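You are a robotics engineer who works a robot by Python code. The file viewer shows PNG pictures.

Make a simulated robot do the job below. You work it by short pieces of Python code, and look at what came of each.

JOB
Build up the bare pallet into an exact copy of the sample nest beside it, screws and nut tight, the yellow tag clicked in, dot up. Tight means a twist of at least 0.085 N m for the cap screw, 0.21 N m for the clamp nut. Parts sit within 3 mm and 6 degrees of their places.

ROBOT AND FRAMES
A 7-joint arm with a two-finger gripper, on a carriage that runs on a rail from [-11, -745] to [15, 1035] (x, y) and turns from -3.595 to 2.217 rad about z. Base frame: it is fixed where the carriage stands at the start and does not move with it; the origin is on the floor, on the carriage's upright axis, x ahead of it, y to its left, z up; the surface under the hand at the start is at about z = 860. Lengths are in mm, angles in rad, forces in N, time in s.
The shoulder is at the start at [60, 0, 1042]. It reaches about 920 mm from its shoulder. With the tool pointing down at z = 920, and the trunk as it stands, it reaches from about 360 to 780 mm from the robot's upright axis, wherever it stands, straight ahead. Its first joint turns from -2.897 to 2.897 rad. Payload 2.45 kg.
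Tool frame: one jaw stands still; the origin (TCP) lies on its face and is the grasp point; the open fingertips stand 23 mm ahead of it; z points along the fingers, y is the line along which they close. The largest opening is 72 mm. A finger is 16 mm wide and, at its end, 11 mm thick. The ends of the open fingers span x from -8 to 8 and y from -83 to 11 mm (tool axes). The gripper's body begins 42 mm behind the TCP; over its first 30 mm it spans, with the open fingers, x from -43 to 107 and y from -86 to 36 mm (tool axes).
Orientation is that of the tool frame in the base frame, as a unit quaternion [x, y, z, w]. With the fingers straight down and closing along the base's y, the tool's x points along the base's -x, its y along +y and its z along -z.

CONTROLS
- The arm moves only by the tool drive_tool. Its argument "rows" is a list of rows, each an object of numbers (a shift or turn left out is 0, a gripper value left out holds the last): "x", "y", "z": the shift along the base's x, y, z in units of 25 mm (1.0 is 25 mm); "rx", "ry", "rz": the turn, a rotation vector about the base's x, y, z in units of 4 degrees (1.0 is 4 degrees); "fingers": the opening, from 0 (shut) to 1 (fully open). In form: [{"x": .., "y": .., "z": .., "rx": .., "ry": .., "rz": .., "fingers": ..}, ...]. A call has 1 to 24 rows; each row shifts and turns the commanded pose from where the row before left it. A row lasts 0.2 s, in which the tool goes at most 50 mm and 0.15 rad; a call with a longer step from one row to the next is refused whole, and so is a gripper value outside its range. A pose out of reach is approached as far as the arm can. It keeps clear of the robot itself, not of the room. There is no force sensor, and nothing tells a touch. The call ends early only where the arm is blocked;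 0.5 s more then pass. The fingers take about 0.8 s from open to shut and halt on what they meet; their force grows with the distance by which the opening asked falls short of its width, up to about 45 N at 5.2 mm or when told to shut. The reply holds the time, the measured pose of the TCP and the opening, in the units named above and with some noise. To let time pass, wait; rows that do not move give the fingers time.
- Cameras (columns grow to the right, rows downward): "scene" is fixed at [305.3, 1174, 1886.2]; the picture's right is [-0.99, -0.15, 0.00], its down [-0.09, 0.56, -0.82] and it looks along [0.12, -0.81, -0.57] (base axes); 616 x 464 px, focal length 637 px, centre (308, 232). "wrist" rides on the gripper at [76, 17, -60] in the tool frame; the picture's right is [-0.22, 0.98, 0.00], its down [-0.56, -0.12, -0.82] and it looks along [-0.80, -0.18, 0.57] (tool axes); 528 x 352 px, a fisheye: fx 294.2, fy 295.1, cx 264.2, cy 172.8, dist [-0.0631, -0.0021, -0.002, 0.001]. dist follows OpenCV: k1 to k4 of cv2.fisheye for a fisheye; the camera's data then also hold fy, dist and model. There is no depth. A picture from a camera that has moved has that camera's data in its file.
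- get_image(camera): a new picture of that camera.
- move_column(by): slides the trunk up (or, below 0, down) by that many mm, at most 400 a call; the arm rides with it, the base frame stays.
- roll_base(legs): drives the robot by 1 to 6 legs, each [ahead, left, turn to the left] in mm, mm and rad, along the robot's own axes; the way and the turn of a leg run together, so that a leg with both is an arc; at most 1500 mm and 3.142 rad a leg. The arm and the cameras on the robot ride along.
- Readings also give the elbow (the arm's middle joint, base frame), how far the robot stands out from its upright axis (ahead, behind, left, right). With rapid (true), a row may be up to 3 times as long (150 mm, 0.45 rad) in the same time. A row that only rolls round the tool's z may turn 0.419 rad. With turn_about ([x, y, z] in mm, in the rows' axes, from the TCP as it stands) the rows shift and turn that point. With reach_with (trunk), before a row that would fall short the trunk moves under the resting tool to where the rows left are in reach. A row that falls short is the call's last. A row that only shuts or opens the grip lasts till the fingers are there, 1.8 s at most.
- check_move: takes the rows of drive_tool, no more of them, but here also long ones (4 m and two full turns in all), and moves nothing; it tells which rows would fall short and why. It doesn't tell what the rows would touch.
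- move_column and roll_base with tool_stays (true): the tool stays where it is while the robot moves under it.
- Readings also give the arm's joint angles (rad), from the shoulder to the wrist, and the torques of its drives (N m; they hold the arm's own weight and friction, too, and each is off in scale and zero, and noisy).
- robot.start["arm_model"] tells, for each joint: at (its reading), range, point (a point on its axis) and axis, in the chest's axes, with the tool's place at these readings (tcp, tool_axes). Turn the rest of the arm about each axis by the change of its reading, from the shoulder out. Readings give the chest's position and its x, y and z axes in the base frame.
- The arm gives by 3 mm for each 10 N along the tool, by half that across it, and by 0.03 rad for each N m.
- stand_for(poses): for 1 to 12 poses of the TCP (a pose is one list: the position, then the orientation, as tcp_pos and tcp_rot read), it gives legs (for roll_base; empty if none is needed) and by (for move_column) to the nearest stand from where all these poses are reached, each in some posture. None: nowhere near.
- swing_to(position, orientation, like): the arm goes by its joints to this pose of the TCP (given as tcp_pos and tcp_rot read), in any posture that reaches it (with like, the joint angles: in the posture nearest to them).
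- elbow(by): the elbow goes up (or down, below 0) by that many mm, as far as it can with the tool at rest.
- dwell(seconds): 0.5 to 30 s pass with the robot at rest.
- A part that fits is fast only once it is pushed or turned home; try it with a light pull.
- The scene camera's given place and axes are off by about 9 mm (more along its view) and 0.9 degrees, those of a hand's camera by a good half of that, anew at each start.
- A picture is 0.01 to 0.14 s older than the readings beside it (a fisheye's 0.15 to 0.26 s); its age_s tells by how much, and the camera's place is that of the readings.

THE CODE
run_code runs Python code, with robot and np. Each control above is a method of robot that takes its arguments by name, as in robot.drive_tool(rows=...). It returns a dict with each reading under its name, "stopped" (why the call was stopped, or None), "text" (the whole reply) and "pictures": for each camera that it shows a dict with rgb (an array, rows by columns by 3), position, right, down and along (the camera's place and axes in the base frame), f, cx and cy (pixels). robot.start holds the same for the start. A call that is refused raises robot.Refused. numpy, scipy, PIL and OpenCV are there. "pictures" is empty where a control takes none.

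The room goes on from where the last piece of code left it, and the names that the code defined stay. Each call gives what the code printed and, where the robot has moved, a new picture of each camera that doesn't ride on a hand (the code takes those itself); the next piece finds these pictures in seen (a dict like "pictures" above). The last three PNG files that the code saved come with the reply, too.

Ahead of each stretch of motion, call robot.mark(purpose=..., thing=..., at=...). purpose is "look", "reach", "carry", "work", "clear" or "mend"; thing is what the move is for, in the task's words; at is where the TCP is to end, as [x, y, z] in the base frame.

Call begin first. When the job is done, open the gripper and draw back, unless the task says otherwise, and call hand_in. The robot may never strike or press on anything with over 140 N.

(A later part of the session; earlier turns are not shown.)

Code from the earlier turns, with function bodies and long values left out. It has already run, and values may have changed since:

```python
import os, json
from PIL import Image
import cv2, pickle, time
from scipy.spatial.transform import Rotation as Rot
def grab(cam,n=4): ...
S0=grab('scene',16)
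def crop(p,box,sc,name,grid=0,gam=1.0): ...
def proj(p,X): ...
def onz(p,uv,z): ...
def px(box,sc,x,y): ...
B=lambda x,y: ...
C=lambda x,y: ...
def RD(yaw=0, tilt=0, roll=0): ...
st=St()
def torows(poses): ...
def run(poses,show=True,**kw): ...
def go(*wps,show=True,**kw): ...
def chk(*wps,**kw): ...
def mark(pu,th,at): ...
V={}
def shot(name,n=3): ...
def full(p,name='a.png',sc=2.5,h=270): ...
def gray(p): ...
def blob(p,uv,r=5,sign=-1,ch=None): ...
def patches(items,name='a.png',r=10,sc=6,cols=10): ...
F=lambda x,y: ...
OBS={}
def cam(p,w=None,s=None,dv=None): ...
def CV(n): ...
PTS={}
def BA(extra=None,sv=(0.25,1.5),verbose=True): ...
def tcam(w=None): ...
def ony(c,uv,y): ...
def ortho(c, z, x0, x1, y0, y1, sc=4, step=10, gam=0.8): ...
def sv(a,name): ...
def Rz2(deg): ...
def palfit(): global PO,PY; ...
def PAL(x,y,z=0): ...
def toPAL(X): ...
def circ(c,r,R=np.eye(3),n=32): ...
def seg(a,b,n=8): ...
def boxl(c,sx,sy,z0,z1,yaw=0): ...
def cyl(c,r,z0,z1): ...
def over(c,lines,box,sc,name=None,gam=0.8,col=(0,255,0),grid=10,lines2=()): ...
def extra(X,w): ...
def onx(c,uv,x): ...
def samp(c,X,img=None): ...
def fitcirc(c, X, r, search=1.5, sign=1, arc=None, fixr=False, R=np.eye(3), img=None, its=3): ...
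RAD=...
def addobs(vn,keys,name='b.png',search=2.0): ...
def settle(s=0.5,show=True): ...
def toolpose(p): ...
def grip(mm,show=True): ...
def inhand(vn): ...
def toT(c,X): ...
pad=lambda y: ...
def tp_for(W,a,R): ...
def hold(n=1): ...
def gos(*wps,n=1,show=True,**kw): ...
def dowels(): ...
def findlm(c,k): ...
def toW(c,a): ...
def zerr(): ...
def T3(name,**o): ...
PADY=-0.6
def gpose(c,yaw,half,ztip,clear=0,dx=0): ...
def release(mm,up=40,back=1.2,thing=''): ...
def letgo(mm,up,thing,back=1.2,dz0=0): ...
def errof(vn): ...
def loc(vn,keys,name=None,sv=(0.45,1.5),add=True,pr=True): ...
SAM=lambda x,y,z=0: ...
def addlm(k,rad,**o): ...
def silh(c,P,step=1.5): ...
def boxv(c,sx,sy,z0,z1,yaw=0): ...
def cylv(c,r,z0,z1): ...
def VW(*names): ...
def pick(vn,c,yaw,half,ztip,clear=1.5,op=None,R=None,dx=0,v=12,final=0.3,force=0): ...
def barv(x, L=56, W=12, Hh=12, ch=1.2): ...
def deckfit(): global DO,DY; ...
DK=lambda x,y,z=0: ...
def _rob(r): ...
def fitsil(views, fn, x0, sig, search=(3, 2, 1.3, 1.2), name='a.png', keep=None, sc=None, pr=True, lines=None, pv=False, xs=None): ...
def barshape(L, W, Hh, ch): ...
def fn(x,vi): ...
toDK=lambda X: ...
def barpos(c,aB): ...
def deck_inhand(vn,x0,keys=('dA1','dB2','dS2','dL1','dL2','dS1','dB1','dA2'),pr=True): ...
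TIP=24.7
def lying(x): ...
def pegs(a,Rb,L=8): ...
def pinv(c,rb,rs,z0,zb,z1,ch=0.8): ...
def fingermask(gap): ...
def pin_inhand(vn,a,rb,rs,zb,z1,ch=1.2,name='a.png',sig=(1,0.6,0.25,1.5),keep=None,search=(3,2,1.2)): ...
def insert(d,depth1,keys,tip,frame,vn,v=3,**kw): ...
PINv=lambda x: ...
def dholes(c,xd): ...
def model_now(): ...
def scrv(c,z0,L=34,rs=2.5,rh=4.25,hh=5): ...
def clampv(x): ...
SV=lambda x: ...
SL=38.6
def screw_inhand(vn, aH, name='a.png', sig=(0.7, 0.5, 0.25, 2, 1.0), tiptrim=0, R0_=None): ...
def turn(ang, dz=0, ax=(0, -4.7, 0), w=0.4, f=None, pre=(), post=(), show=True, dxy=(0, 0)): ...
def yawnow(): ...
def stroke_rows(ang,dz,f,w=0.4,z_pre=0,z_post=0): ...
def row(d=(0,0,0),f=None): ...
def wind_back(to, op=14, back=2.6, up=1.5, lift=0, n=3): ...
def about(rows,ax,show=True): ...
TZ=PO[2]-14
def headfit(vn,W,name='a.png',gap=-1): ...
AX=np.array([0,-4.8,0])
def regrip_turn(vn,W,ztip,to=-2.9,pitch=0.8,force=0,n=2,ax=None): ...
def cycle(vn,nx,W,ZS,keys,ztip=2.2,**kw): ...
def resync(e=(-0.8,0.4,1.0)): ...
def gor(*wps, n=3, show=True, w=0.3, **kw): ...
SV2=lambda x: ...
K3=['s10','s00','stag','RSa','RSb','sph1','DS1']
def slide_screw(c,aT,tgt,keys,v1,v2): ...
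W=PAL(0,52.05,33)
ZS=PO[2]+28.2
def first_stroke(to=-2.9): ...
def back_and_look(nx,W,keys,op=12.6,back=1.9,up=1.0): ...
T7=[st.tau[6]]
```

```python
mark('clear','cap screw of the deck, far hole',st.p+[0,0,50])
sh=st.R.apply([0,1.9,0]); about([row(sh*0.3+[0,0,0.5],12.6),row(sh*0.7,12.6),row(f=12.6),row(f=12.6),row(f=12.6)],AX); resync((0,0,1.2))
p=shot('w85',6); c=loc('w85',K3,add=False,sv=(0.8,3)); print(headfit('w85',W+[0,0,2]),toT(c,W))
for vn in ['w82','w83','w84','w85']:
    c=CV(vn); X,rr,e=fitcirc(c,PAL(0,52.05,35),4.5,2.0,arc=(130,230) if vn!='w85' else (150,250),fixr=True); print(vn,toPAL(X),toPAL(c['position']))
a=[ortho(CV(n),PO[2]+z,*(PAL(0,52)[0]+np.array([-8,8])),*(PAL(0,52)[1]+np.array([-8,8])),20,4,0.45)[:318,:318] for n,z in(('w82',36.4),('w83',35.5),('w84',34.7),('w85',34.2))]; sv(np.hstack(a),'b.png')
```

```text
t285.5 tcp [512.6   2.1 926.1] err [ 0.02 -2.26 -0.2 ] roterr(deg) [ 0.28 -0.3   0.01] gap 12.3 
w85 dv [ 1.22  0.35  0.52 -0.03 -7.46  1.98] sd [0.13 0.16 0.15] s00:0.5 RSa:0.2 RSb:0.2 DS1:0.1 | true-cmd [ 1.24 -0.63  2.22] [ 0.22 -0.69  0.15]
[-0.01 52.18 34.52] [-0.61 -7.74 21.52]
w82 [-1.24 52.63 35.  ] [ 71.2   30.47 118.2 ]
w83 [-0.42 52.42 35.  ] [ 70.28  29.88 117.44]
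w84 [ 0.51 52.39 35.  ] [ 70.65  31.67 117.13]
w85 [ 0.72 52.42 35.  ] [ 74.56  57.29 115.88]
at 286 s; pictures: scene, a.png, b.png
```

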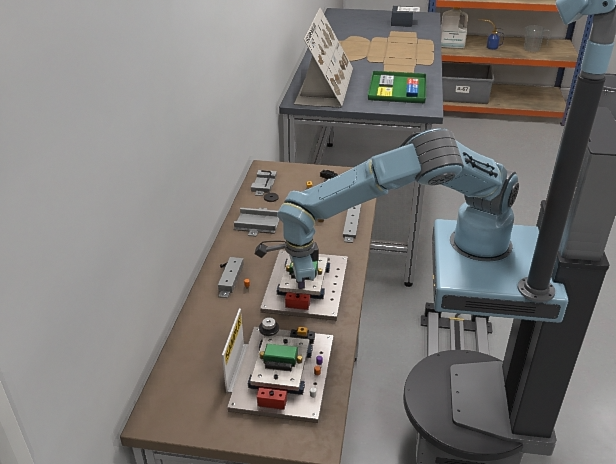

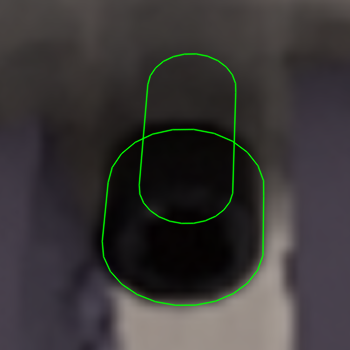

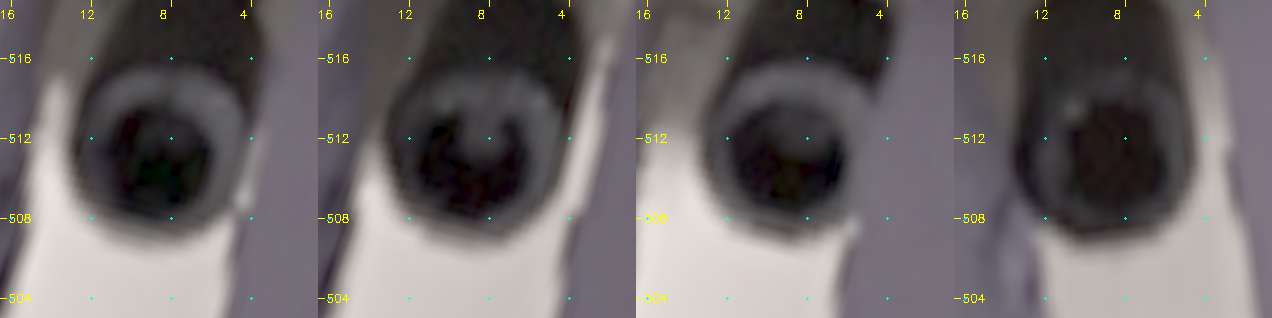

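```python
loc('w76',['c10','DS1'],add=False,sv=(0.6,2))
Xh=T3('head',w76=F(566,483),w64=F(374,299),w25=F(1302,236),S0=B(79,777))
Xt=T3('tip',w76=F(607,421),w25=F(1267,170),w39=F(901,248))
def lyv(x):
    # x: head-top x,y, heading of head->tip (deg)
    u=np.array([np.cos(np.radians(x[2])),np.sin(np.radians(x[2])),-0.054]); u/=np.linalg.norm(u)
    z=-u; xx=np.cross([0,0,1],z); xx/=np.linalg.norm(xx); M=np.stack([xx,np.cross(z,xx),z],1)
    hd=np.array([x[0],x[1],TZ+4.55+x[3]])
    return [(P-[0,0,SL+0.25])@M.T+hd for P in pinv([0,0],4.5,2.72,-0.1,SL-5.8,SL+0.35,0.6)]
d=Xt-Xh; h0=np.degrees(np.arctan2(d[1],d[0]))
xl=fitsil(VW('w76','w25','w17','S0'),lyv,[Xh[0]+2,Xh[1]+2,h0,0],[4,4,6,1],search=(3,2,1.5,1.2))
hb=fitsil(VW('w64','w39','w76','w12'),lambda x:boxv(x[:2],x[2],x[3],TZ+1,TZ+22.2,PY),[700.5,-46,30,112],[1,1,3,3],name='b.png',search=(4,3,2,1.2))
L=[P for P in lyv(xl)]
a=ortho(CV('w76'),TZ+3,670,780,-150,-60,8); sv(a,'c.png')
```

```text
w76 dv [-0.3  -0.34 -0.2  -0.36 -0.25  1.  ] sd [0.49 0.55 0.4 ] c10:1.8 DS1:0.0 | true-cmd [-0.36 -0.92  3.08] [-0.36  0.    0.04]
head [736.38 -85.44 864.34] h 5.7 [1.26, 0.81, 0.95, 0.28]
tip [ 713.6  -112.41  861.96] h 3.4 [0.45, 0.03, 0.6]
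fit [ 738.06  -82.25 -128.46    0.67] sd [0.36 0.53 0.47 0.4 ] rms 0.20
fit [700.35 -46.58  34.46 115.23] sd [0.04 0.07 0.08 0.15] rms 0.23
at 286 s; pictures: a.png, b.png, c.png
```

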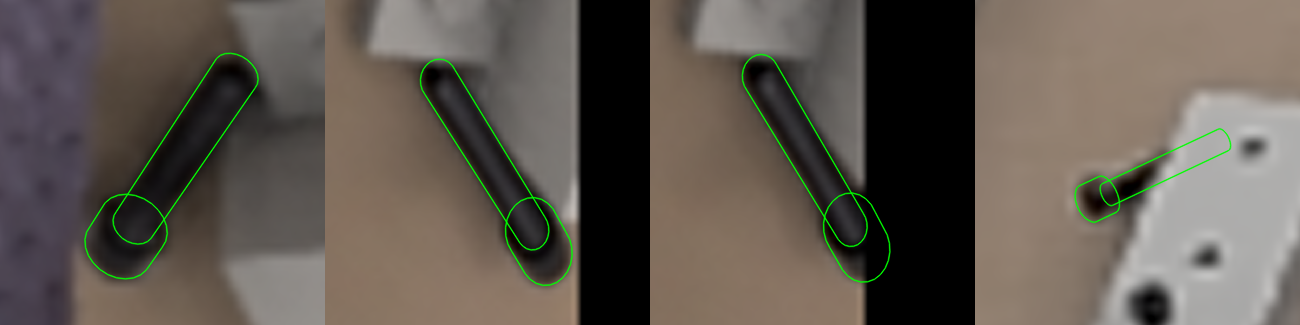

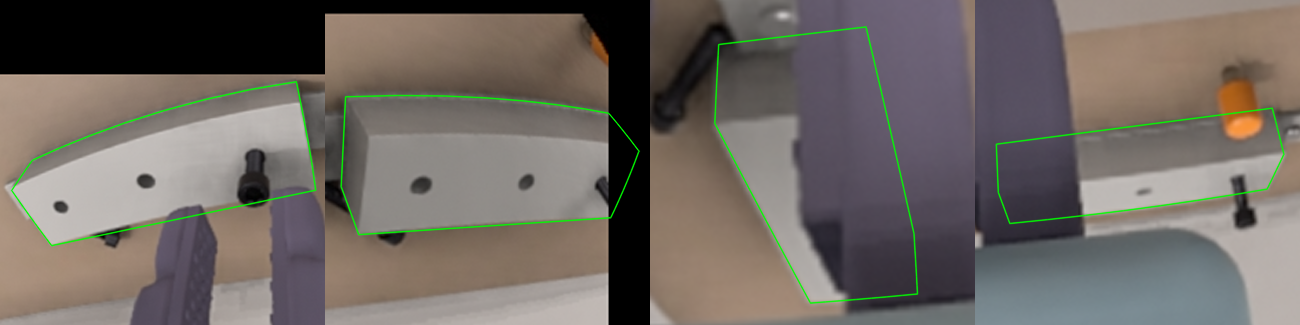

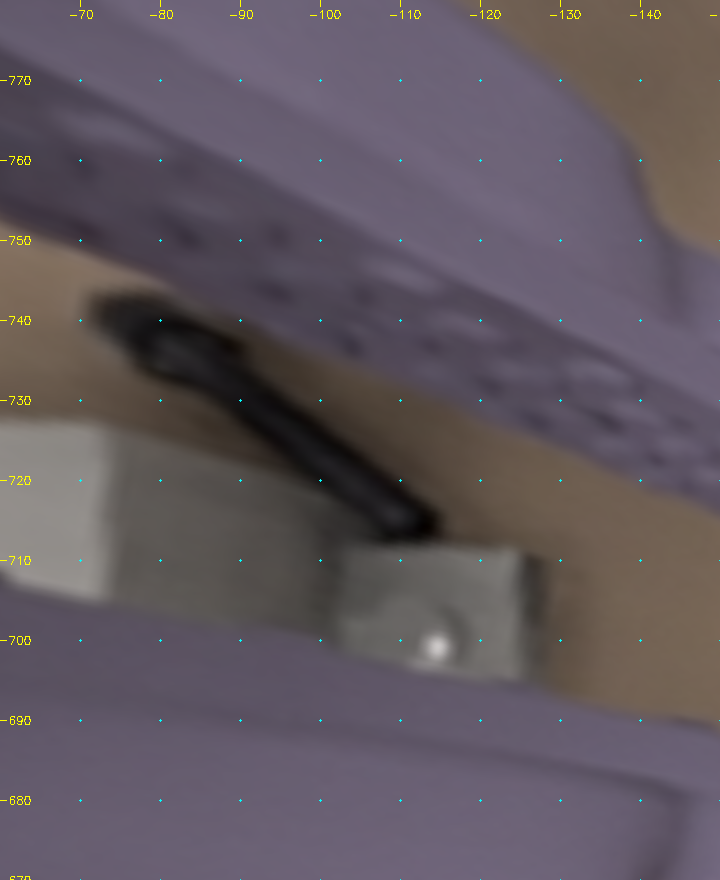

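```python
crop(V['w20'],(300,90,528,260),5,'a.png',10); 
c=CV('w20')
L=[seg([x+ (y+600)*0.0148,y,0],[x+(y+900)*0.0148,y-900,0],20) for x,y in[(760,-700),(800,-700),(840,-700),(880,-700)]]
L2=[seg([775,-654,TZ],[779,-400,TZ])]
over(c,L,(300,90,528,260),5,'a.png',lines2=L2)
c=CV('w2'); L=[seg([x+13,400,0],[x+30,1600,0],20) for x in(760,800,840,880)]
over(c,L,(400,60,528,260),5,'b.png')
for vn,uv in [('w20',F(1307,268)),('w34',F(340,561)),('w39',F(660,460)),('w64',F(900,340)),('w2',F(1128,486))]: print(vn,onz(CV(vn),uv,TZ))
t=tcam(); print('body',onx(t,[F(75,665),F(105,628),F(905,610),F(975,665)],14))
```

```text
w20 [ 778.41 -675.32  858.59]
w34 [ 778.4  -675.78  858.59]
w39 [ 788.34 -181.98  858.59]
w64 [789.61  48.82 858.59]
w2 [795.85 464.24 858.59]
body [[ 14.   -85.66 -46.98]
 [ 14.   -78.59 -40.47]
 [ 14.    21.74 -40.17]
 [ 14.    27.03 -45.94]]
at 286 s; pictures: a.png, b.png
```

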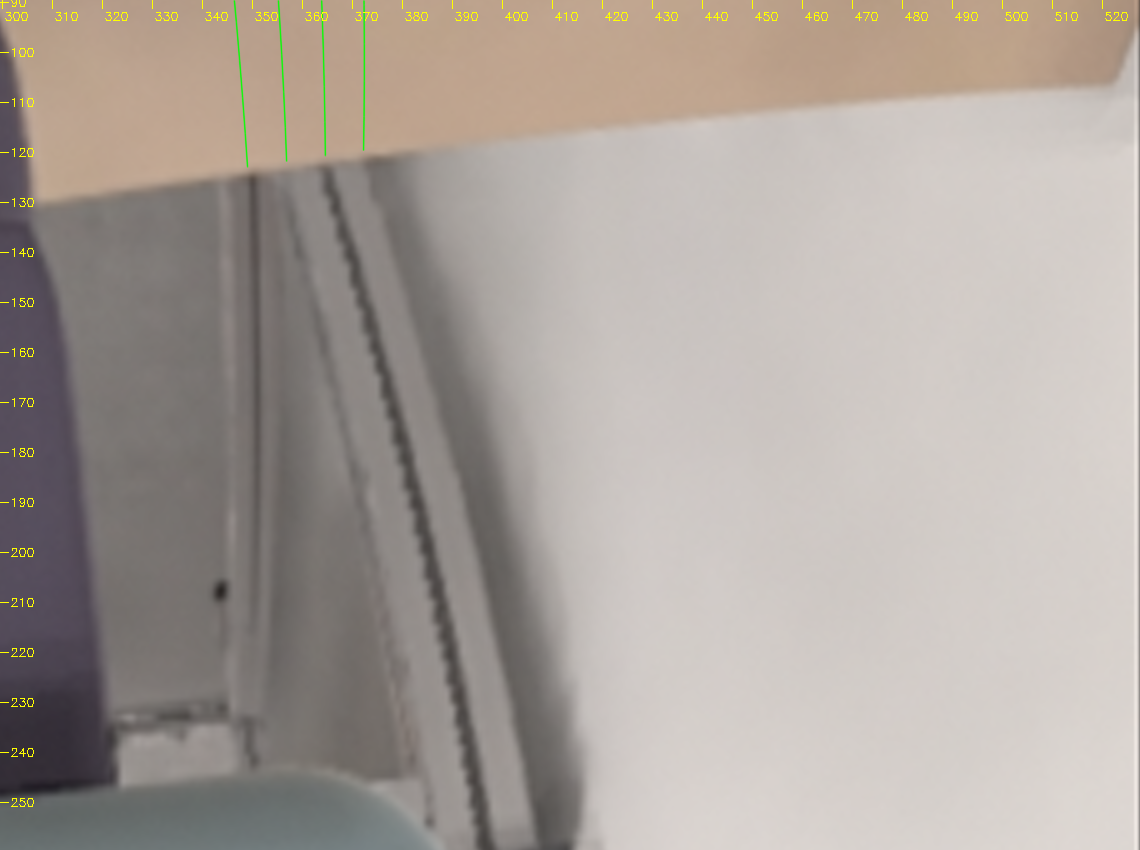

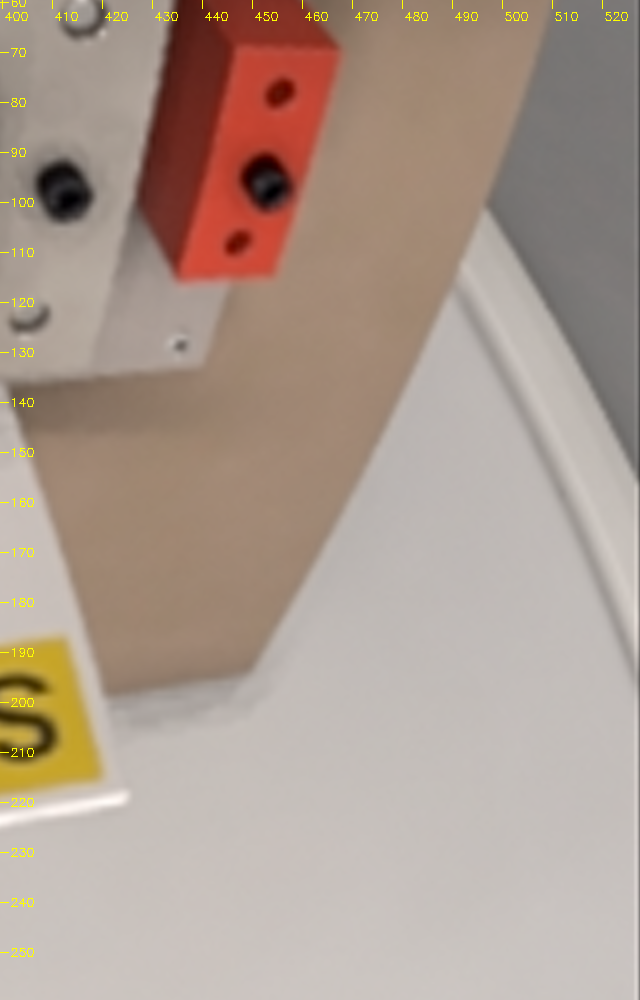

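```python
b_=lambda x,y:px((400,60),5,x,y)
for uv in [b_(487,208),b_(560,325),b_(638,485)]: print('floor edge',onz(CV('w2'),uv,0))
for uv in [b_(458,285),b_(560,485),b_(638,665)]: print('top edge',[onz(CV('w2'),uv,z) for z in(80,100)])
a_=lambda x,y:px((300,90),5,x,y)
for uv in [a_(222,180),a_(228,700),a_(253,180),a_(258,680)]: print('w20',[onz(CV('w20'),uv,z) for z in(0,100)])
# the band beside the bench edge, seen from high and from low
for vn,uv in [('w1',F(660,577)),('w64',F(900,378)),('w39',F(660,492)),('w0',C(760,560))]:
    print(vn,[onx(CV(vn),[uv],x)[0][2] for x in(795,805,820,840)])
```

```text
floor edge [1423.61 1446.57    0.  ]
floor edge [1660.07 1724.63    0.  ]
floor edge [2124.18 2246.87    0.  ]
top edge [array([1473.24, 1358.1 ,   80.  ]), array([1450.75, 1335.2 ,  100.  ])]
top edge [array([1952.13, 1841.72,   80.  ]), array([1920.01, 1809.11,  100.  ])]
top edge [array([2748.44, 2664.79,   80.  ]), array([2700.33, 2615.64,  100.  ])]
w20 [array([  736.79, -1613.93,     0.  ]), array([  723.99, -1504.42,   100.  ])]
w20 [array([  713.47, -2908.93,    -0.  ]), array([  703.06, -2667.04,   100.  ])]
w20 [array([  768.26, -1620.57,    -0.  ]), array([  752.24, -1510.38,   100.  ])]
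w20 [array([  766.07, -2840.94,     0.  ]), array([  750.28, -2606.  ,   100.  ])]
w1 [np.float64(858.208658786371), np.float64(853.7527454204342), np.float64(847.068875371529), np.float64(838.1570486396553)]
w64 [np.float64(868.0024437013727), np.float64(860.3770472611803), np.float64(848.9389526008915), np.float64(833.6881597205066)]
w39 [np.float64(865.7292140980421), np.float64(859.7781471313403), np.float64(850.8515466812877), np.float64(838.9494127478841)]
w0 [np.float64(873.77411592836), np.float64(867.4618212124838), np.float64(857.9933791386698), np.float64(845.3687897069174)]
at 286 s; pictures: none, as the robot has not moved
```

```python
import matplotlib; matplotlib.use('Agg'); import matplotlib.pyplot as plt
fig,ax=plt.subplots(1,2,figsize=(13,5))
for vn,yy in [('w64',np.arange(30,70,2)),('w39',np.arange(-110,-70,2)),('w36',np.arange(-250,-200,2)),('w14',np.arange(-420,-400,1)),('w1',np.arange(80,140,2)),('w12',np.arange(20,60,2)),('w0',np.arange(-200,-120,4))]:
    c=CV(vn); zs=np.arange(855,900,0.25)
    P=np.array([[[789+0.0148*(y+85),y,z] for z in zs] for y in yy]); g=samp(c,P).mean((0,2))
    sl=(c['position'][2]-TZ)/(789-c['position'][0])
    ax[0].plot(zs-TZ,g/g[-1],label='%s slope %.2f'%(vn,sl))
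ax[0].legend(); ax[0].grid(); 
ax[1].imshow(np.clip(S0['rgb'][100:464,90:330],0,255).astype(np.uint8))
plt.tight_layout(); plt.savefig('a.png',dpi=90)
```

```text
Traceback (most recent call last):
  File "code94", line 2, in <module>
    import matplotlib; matplotlib.use('Agg'); import matplotlib.pyplot as plt
    ^^^^^^^^^^^^^^^^^
ModuleNotFoundError: No module named 'matplotlib'
at 286 s; pictures: none, as the robot has not moved
```

```python
rows_=[]
for vn,yy in [('w64',np.arange(30,70,2)),('w39',np.arange(-110,-70,2)),('w36',np.arange(-250,-200,2)),('w14',np.arange(-300,-260,2)),('w1',np.arange(80,140,2)),('w12',np.arange(20,60,2)),('w0',np.arange(-200,-120,4)),('w10',np.arange(-140,-80,4))]:
    c=CV(vn); zs=np.arange(855,905,0.25)
    P=np.array([[[789+0.0148*(y+85),y,z] for z in zs] for y in yy]); g=samp(c,P).mean((0,2))
    sl=(c['position'][2]-TZ)/(789-c['position'][0]); gg=g/g[-1]
    dg=np.gradient(cv2.GaussianBlur(gg[None],(0,0),3)[0]); dg[zs<TZ+4]=0
    print(vn,'slope %.2f'%sl,'edge at %.1f'%(zs[np.argmax(dg)]-TZ),gg[14::8].round(2))
```

```text
w64 slope 0.85 edge at 12.9 [0.77 0.78 0.81 0.84 0.86 0.86 0.86 0.92 0.92 0.97 0.98 1.01 1.02 1.02 1.02 1.02 1.02 1.02 1.01 1.01 1.01 1.   1.   1.  ]
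w39 slope 0.65 edge at 11.9 [0.74 0.79 0.81 0.85 0.85 0.84 0.87 0.91 0.95 0.96 0.99 1.   1.   1.   1.   1.   1.   1.   1.   1.   1.   1.   1.   1.  ]
w36 slope 1.00 edge at 11.9 [0.74 0.74 0.77 0.8  0.8  0.8  0.84 0.89 0.9  0.95 0.97 1.01 1.01 1.01 1.01 1.01 1.   1.01 1.   1.   1.   1.   1.   1.  ]
w14 slope 0.46 edge at 10.7 [1.12 1.12 1.08 1.05 1.1  1.14 1.19 1.22 1.23 1.23 1.22 1.22 1.23 1.25 1.26 1.27 1.28 1.28 1.29 1.26 1.17 1.1  1.05 1.01]
w1 slope 0.45 edge at 4.2 [0.71 0.77 0.82 0.86 0.85 0.84 0.87 0.91 0.95 0.98 0.99 0.99 0.99 0.99 0.99 0.99 0.99 0.99 0.99 0.99 1.   1.   1.   1.  ]
w12 slope 0.37 edge at 12.9 [0.7  0.77 0.82 0.83 0.82 0.82 0.86 0.91 0.95 0.99 0.99 0.99 0.99 0.99 0.99 1.   1.   1.   1.   1.   1.   1.   1.   1.  ]
w0 slope 0.67 edge at 14.2 [0.72 0.78 0.83 0.85 0.85 0.85 0.86 0.89 0.92 0.95 0.97 0.99 1.   1.   1.   1.   1.   1.   1.   1.   1.   1.   1.   1.  ]
w10 slope 0.33 edge at 10.4 [0.76 0.83 0.88 0.88 0.86 0.88 0.95 0.97 1.   1.01 1.01 1.   1.   1.   1.   1.   1.   1.   1.   1.   1.   1.   1.   1.  ]
at 286 s; pictures: none, as the robot has not moved
```

```python
import glob
fs=sorted(glob.glob('pics/*_scene.png'),key=lambda s:int(os.path.basename(s).split('_')[0])); print(len(fs),fs[-3:])
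S2=grab('scene',6); cS=cam(S2)
def handlines(p,R):
    L=boxl([0,-25],28,122,-72,-42)+boxl([32,-25],150,122,-72,-42)[:8]
    return [p+R.apply(l) for l in L]
c=CV('w85'); u=proj(cS,c['Tp']); 
a=over(cS,handlines(c['Tp'],c['TR']),(u[0]-55,u[1]-75,u[0]+45,u[1]+25),6,grid=0)
tiles=[a]
from itertools import islice
# find the pictures taken at w76 (yaw 90) and w69 by looking for the hand there
def tile(f,vn):
    im=np.array(Image.open(f).convert('RGB')).astype(np.float32); q=dict(cS); q['rgb']=im; c=CV(vn); u=proj(cS,c['Tp'])
    return over(q,handlines(c['Tp'],c['TR']),(u[0]-50,u[1]-75,u[0]+50,u[1]+25),6,grid=0)
ws=sorted(glob.glob('pics/*_wrist.json'),key=lambda s:int(os.path.basename(s).split('_')[0]))
def scene_after(vn):
    for w_ in ws:
        j=json.load(open(w_))
        if np.allclose(j['position'],V[vn]['position'],atol=0.06):
            k=int(os.path.basename(w_).split('_')[0]); return [f for f in fs if int(os.path.basename(f).split('_')[0])>k][0]
tiles+=[tile(scene_after(v),v) for v in('w76','w69','w64')]
tiles=[t[:600,:600] for t in tiles]
sv(np.vstack([np.hstack(tiles[:2]),np.hstack(tiles[2:])]),'a.png')
```

```text
88 ['pics/493_scene.png', 'pics/496_scene.png', 'pics/504_scene.png']
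at 286 s; pictures: a.png
```

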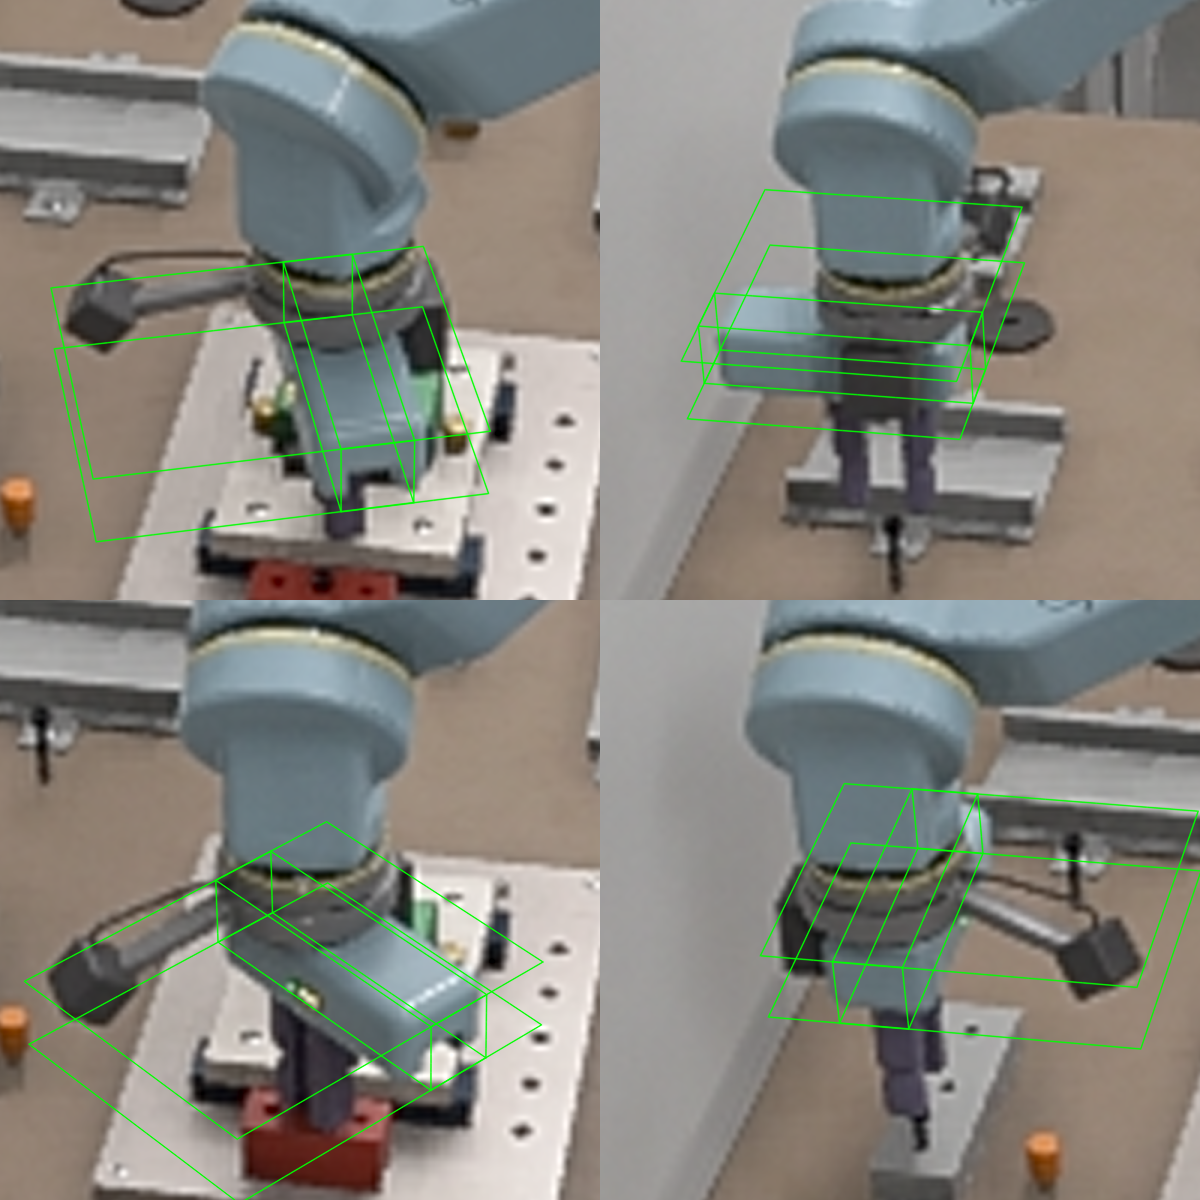

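```python
u=np.array([np.cos(np.radians(xl[2])),np.sin(np.radians(xl[2])),0]); Hc=np.array([xl[0],xl[1]-0.3,TZ+4.25])+2.9*u
Rg=RD(23,-15); aC=np.array([3.6,-5.2-3.0+PADY,0])   # head centre in tool x,y
def tp_head(Hc,R,aC,low):
    # choose tool z of the head so that the lowest pad corner is `low` above the bench
    best=None
    for z in np.arange(10,30,0.05):
        p=tp_for(Hc,[aC[0],aC[1],z],R); h=min((p+R.apply([s,0,TIP]))[2] for s in(-8,8))-TZ
        if best is None or abs(h-low)<best[0]: best=(abs(h-low),p,z)
    return best[1],best[2]
g,zz=tp_head(Hc,Rg,aC,0.8); print(Hc,g,zz)
def body_maxx(p,R):
    pts=[[x,y,z] for x in(-21,21) for y in(-86,28) for z in(-42,-72)]+[[-43,y,z] for y in(-25,15) for z in(-50,-88)]+[[107,y,-60] for y in(0,35)]
    P=p+R.apply(pts); w=p+R.apply([0,0,-182]); return max(P[:,0].max(),w[0]+50),P[:,2].min()-TZ
print(body_maxx(g,Rg))
run([(st.p+[0,0,z],st.R,12.6/72) for z in(6,20,40,55)],False)
mark('reach','cap screw lying behind the holder',g)
p0=st.p.copy()
r=gor((p0+[25,-10,5],RD(-125)),([590,-40,985],RD(-40)),([670,-65,965],RD(18,-8),19/72),(g+[-3,0,48],Rg,None,25),(g+[0,0,32],Rg,None,12),blend=0.6,w=0.25)
p=shot('w86'); c=loc('w86',['h1','h2'],sv=(0.6,2),add=False)
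over(c,lyv(xl),(0,0,528,260),2.5,'a.png',grid=20); print(toT(c,Hc),body_maxx(c['Tp'],c['TR']))
```

```text
[736.26 -84.82 862.84] [730.7  -77.61 885.32] 22.300000000000175
(np.float64(772.973523097158), np.float64(56.9838062399898))
t290.9 tcp [729.2 -77.5 918.8] err [-1.5   0.11  1.48] roterr(deg) [-0.19  0.17  0.26] gap 18.9 
w86 dv [-0.25 -0.91 -0.82 -0.49 -0.1   0.3 ] sd [0.42 0.43 0.61] h2:0.0 | true-cmd [-0.78 -1.18  0.89] [-0.16  0.2   0.22]
[10.77 -7.97 54.42] (np.float64(772.6420803300408), np.float64(90.34523670018655))
at 291 s; pictures: scene, a.png
```

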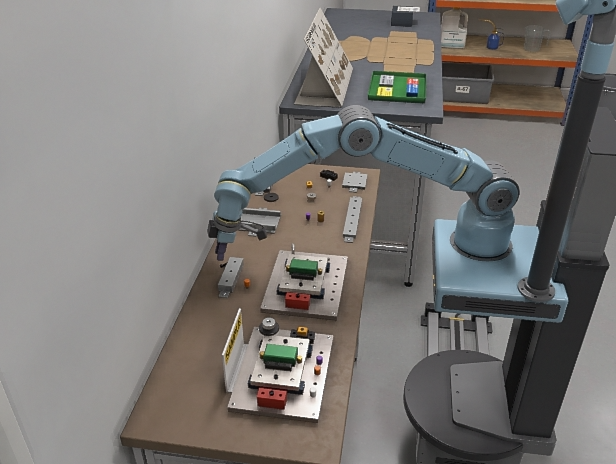

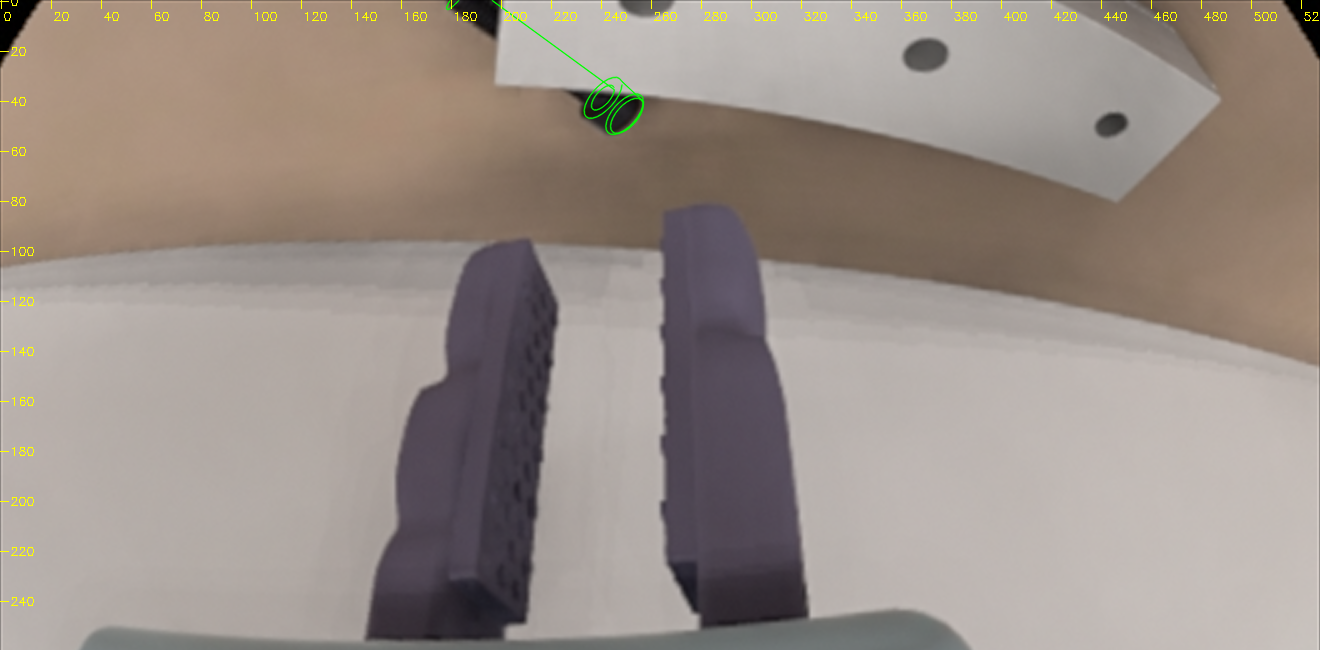

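```python
PTS['h3']=2*PTS['h2']-PTS['h1']; RAD.update(h1=2.9,h2=2.9,h3=2.9); KH=['h1','h2','h3']
c=loc('w86',KH,sv=(0.6,2),add=False); e=errof('w86'); print(e)
r=gos((g-e+[0,0,20],None,None,8),(g-e+[0,0,2],None),v=8,n=3)
p=shot('w87'); c=loc('w87',KH,sv=(0.6,2),add=False); print(toT(c,Hc),[toW(c,[s,0,TIP])[2]-TZ for s in(-8,8)]); full(p)
```

```text
w86 dv [-0.13 -0.79 -0.99 -0.57 -0.17  0.1 ] sd [0.23 0.24 0.33] h2:0.0 h3:0.0 | true-cmd [-0.66 -1.07  0.71] [-0.16  0.2   0.2 ]
[-0.66 -1.07  0.71]
t292.6 tcp [731.4 -77.3 888.8] err [ 0.04 -0.76  2.19] roterr(deg) [-0.19  0.17  0.26] gap 18.9 
w87 dv [-0.26 -0.14 -0.35  0.35 -0.1  -0.91] sd [0.13 0.09 0.13] h1:0.0 h2:0.1 h3:0.1 | true-cmd [-0.13 -0.6   1.76] [-0.21  0.18  0.14]
[ 4.95 -8.97 25.11] [np.float64(7.928806398906204), np.float64(3.854868773193971)]
at 293 s; pictures: scene, a.png
```

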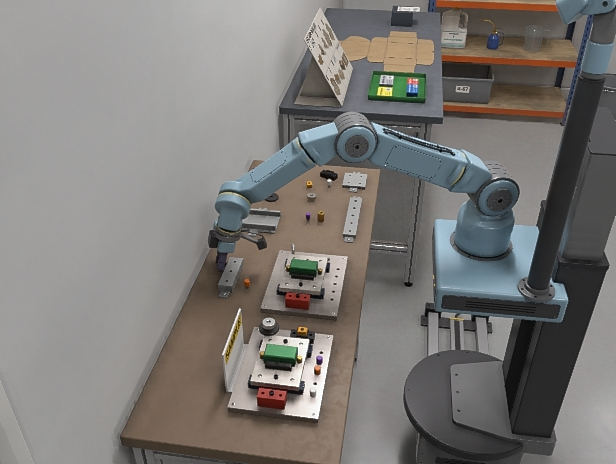

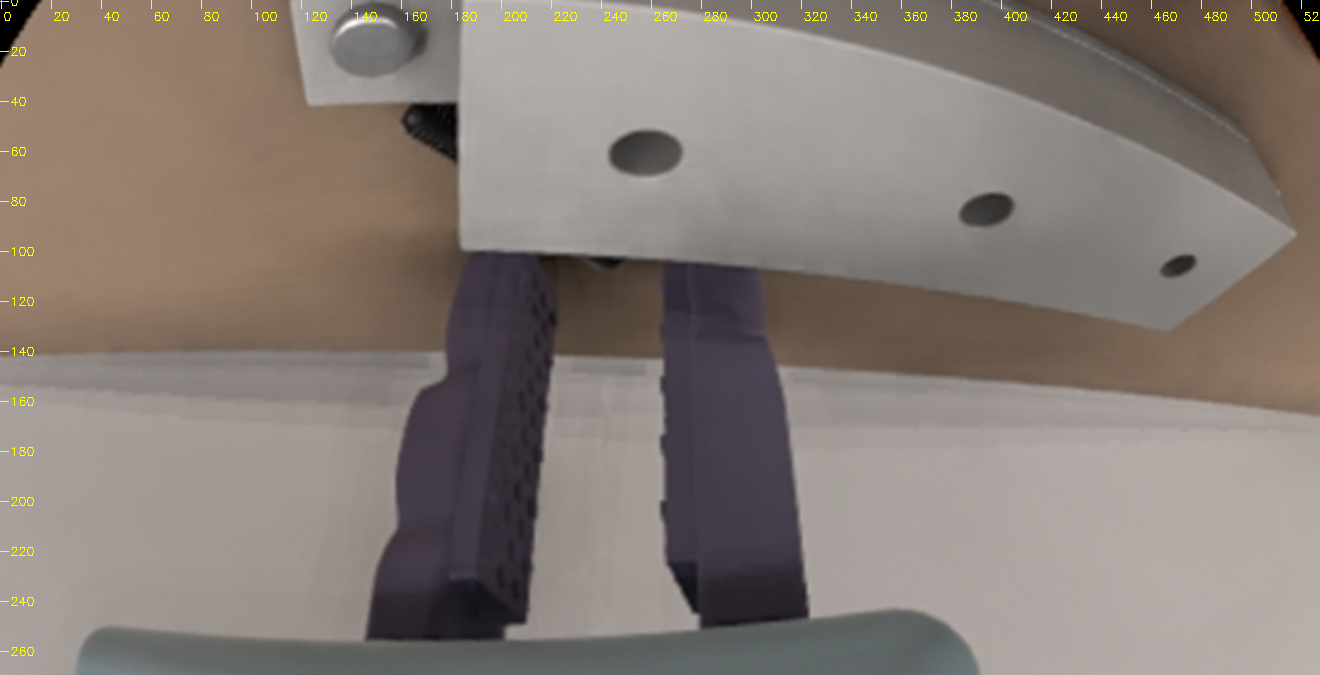

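```python
g2,zz=tp_head(Hc,c['TR'],[3.8,-5.9],0.5); d=g2-c['Tp']; print(d)
p0=st.p.copy(); p1=p0+[0,0,d[2]]; p2=p0+d
run([(p1,st.R,st.f),(p2,st.R,14/72),(p2,st.R,14/72),(p2,st.R,6/72)]+[(p2,st.R,6/72)]*3)
p=shot('w88'); c=loc('w88',KH,sv=(0.6,2),add=False); print(toT(c,Hc),[toW(c,[s,0,TIP])[2]-TZ for s in(-8,8)])
if st.gap>7:
    mark('carry','lying cap screw, to free bench for a new grip',[500,-215,885])
    r=gos((st.p+[1,0,8],None,None,4),(st.p+[0,0,42],None),v=12,n=3)
    p=shot('w89'); full(p)
```

```text
[ 0.92 -2.95 -3.35]
t294.6 tcp [733.1 -78.9 885.8] err [0.81 0.6  2.54] roterr(deg) [-0.3   0.15  0.25] gap 9.5 
w88 dv [-0.49 -0.75 -0.1   1.28 -0.03  0.29] sd [0.25 0.29 0.24] h2:0.1 h3:0.1 | true-cmd [-0.19 -0.1   1.92] [-0.2   0.16  0.25]
[ 4.   -6.39 22.06] [np.float64(4.74627609834306), np.float64(0.6672067675282278)]
t296.5 tcp [732.8 -79.3 927. ] err [0.51 0.2  1.74] roterr(deg) [-0.3   0.15  0.25] gap 9.5
at 297 s; pictures: scene, a.png
```

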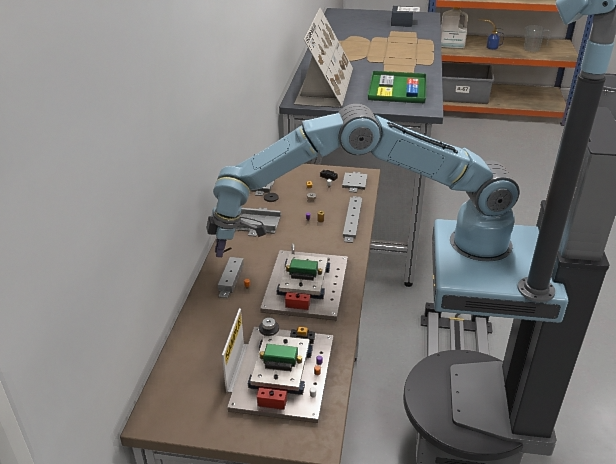

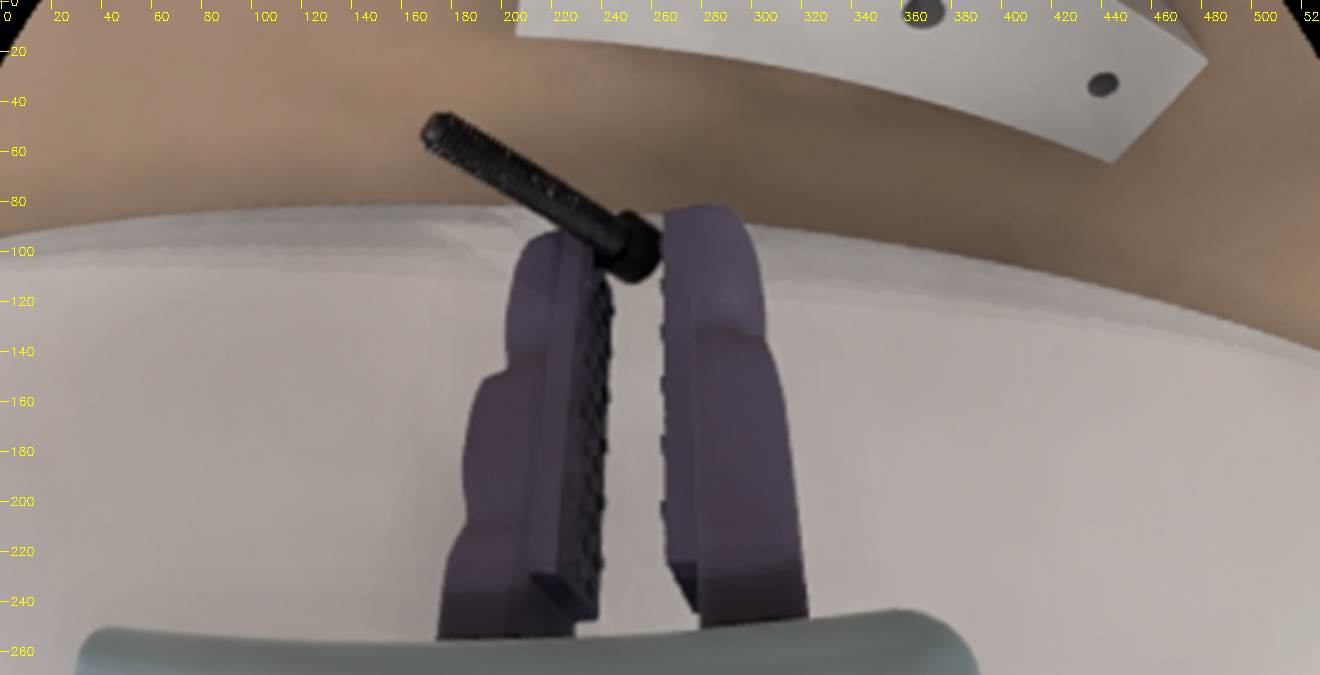

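```python
aC1=toT(CV('w88'),Hc); Rl=Rot.from_euler('z',-51.5,degrees=True)*st.R
Hn=np.array([515,-218,TZ+4.25+0.3]); T=tp_for(Hn,aC1,Rl)-[-0.5,0,1.5]
r=gos(([660,-175,930],Rot.from_euler('z',-20,degrees=True)*st.R),(T+[15,0,35],Rl),(T+[0,0,12],Rl,None,15),(T+[0,0,1.5],Rl,None,6),blend=0.7,n=3)
p=shot('w90'); c=loc('w90',['DS1','c10','h1','h2','RSb','washer'],sv=(0.6,2),add=False); print(toW(c,aC1)-[0,0,TZ],[toW(c,[s,0,TIP])[2]-TZ for s in(-8,8)]); full(p)
```

```text
t299.6 tcp [ 516.  -211.   887.5] err [-0.93  0.5   2.01] roterr(deg) [0.06 0.16 0.  ] gap 9.5 
w90 dv [-0.17 -0.04 -0.49 -0.28  0.36  0.07] sd [0.59 0.24 0.33] c10:0.1 | true-cmd [-0.81  0.11  2.18] [ 0.05  0.15 -0.04]
[ 514.62 -217.87    6.73] [np.float64(7.250207316295246), np.float64(3.151465020230603)]
at 300 s; pictures: scene, a.png
```

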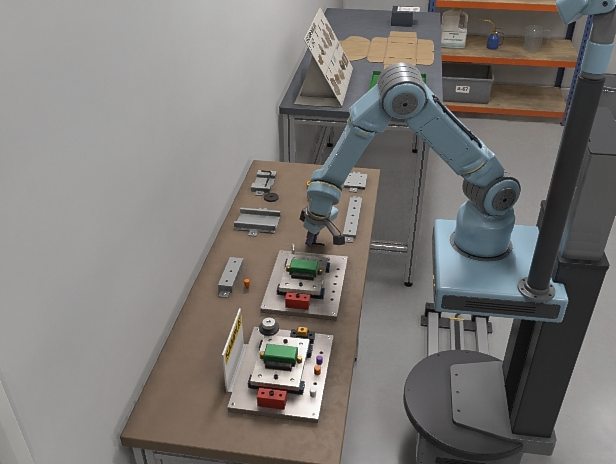

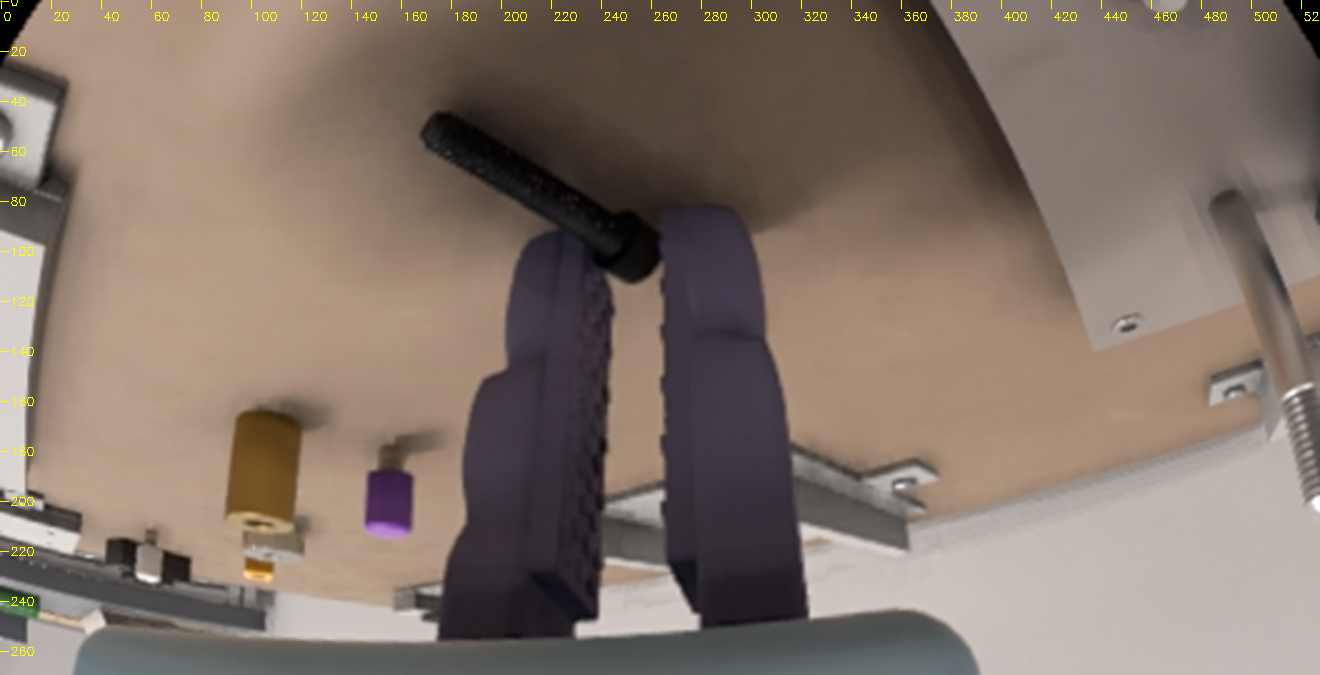

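```python
gos((st.p+[0,0,-2.6],None),v=2,n=1,show=False)
p0=st.p.copy(); b1=p0+st.R.apply([0,2.5,0])
mark('reach','cap screw, slanted grip on its head',[534,-213,883])
run([(p0,st.R,10.5/72),(p0,st.R,10.5/72),(p0+(b1-p0)*0.4,st.R,14/72),(b1,st.R,18/72),(b1+[0,0,3],st.R,18/72),(b1+[0,0,12],st.R,18/72)],False)
Rp=RD(0,50); Hn=np.array([514.6,-217.9,TZ+4.25])
def tp_corner(Hc,R,u,low=0.7,ahead=0.6,y=-7.0):
    # lowest pad corner `low` above the bench, `ahead` mm from the head's centre toward the tip
    cw=np.array([Hc[0],Hc[1],TZ+low])+ahead*u; return tp_for(cw,[-8,y,TIP],R)
g=tp_corner(Hn,Rp,np.array([-1,0,0.])); print(g); chk((g+[0,0,20],Rp),(g,Rp))
r=gos((b1+[5,0,32],RD(-20,0)),(g+[3,0,30],RD(-3,42)),(g+[0,0,14],Rp,None,10),blend=0.5,n=3)
p=shot('w91'); full(p); print(st.q)
```

```text
[ 527.78 -210.9   881.3 ]
every row is in reach
t305.0 tcp [ 528.4 -209.5  898.3] err [0.62 1.4  3.  ] roterr(deg) [-0.01  0.05  0.26] gap 17.6 
[-0.12  1.01 -0.02  1.38 -0.56  1.99 -0.59]
at 305 s; pictures: scene, a.png
```

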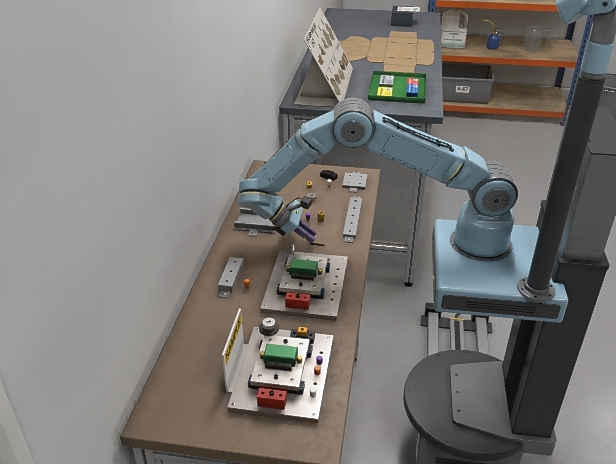

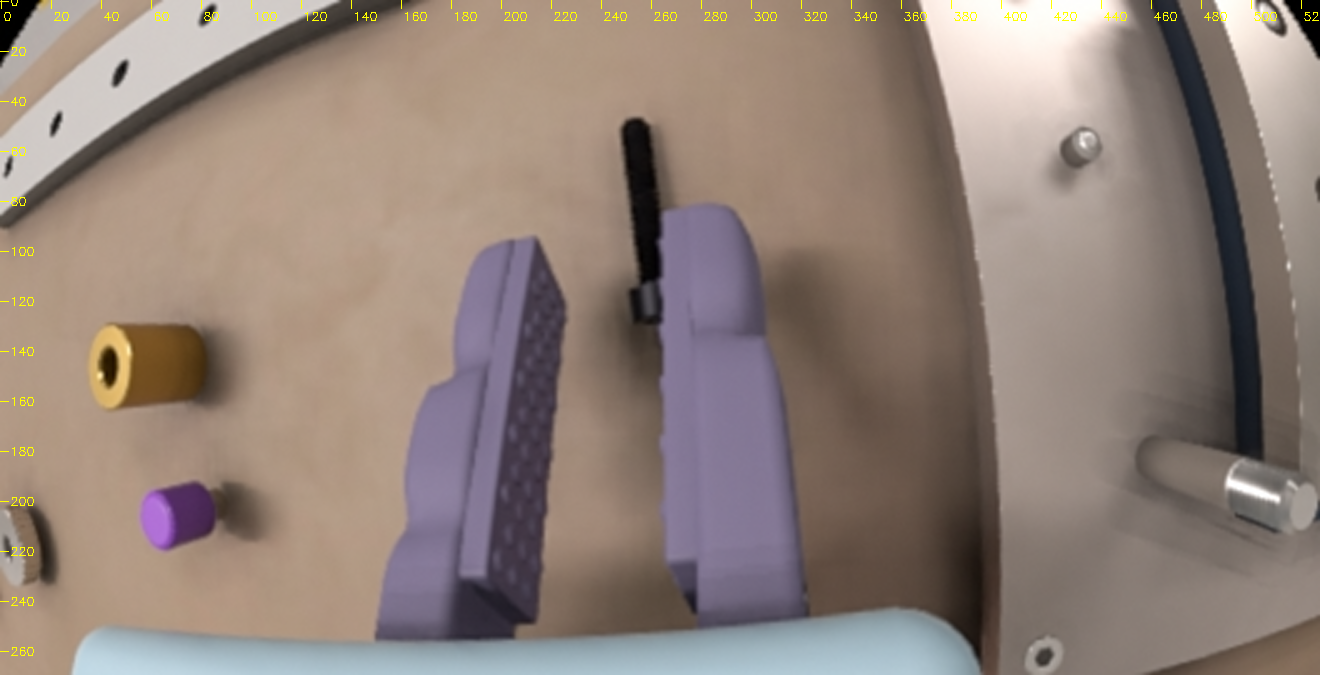

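```python
t=tcam()
def corner_guess(gap): return proj(t,np.array([[8.3,-gap,23.5],[-7,-gap,23.5]]))
tiles=[]; U={}
for vn in ['w3','w44','w10','w91','w64']:
    gp_=V[vn]['gap']; u=corner_guess(gp_); h=inhand(vn)
    L=[seg([8,-gp_,23],[-8,-gp_,23]),seg([8,-gp_,23],[8,-gp_,10]),seg([-8,-gp_,23],[-8,-gp_,10])]
    L2=[seg([8,-gp_,24.7],[-8,-gp_,24.7])]
    m=u.mean(0); tiles.append(over(h,L,(int(m[0])-16,int(m[1])-22,int(m[0])+16,int(m[1])+22),8,grid=0,lines2=L2,gam=0.6))
sv(np.hstack(tiles),'b.png')
OBS[('w91','c10')]=blob(V['w91'],F(1044,656),4)
c=loc('w91',['st2','st3','st4','st5'],'c.png',sv=(0.8,2.5),add=True)
print(proj(c,PTS['c10'])-OBS[('w91','c10')],[PTS[k] for k in('st2','st3','st4','st5')])
x2=fitsil([(c,-1)],lyv,[517.5,-218,180,0],[3,3,5,0.2],search=(4,3,2,1.2),sc=400)
```

```text
w91 dv [ 0.68 -0.36 -0.79  0.73 -0.91  0.31] sd [0.53 0.46 0.58] st2:0.0 st3:0.2 st4:0.2 | true-cmd [0.75 0.17 2.66] [-0.03 -0.05  0.24]
[-0.66 -1.49] [array([ 415.08, -402.35,  870.56]), array([ 415.6 , -362.23,  870.68]), array([ 416.22, -322.51,  870.49]), array([ 416.87, -282.76,  870.25])]
fit [ 519.74 -217.56  179.56   -0.02] sd [0.2  0.14 0.31 0.2 ] rms 0.21
at 305 s; pictures: b.png, c.png, a.png
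```

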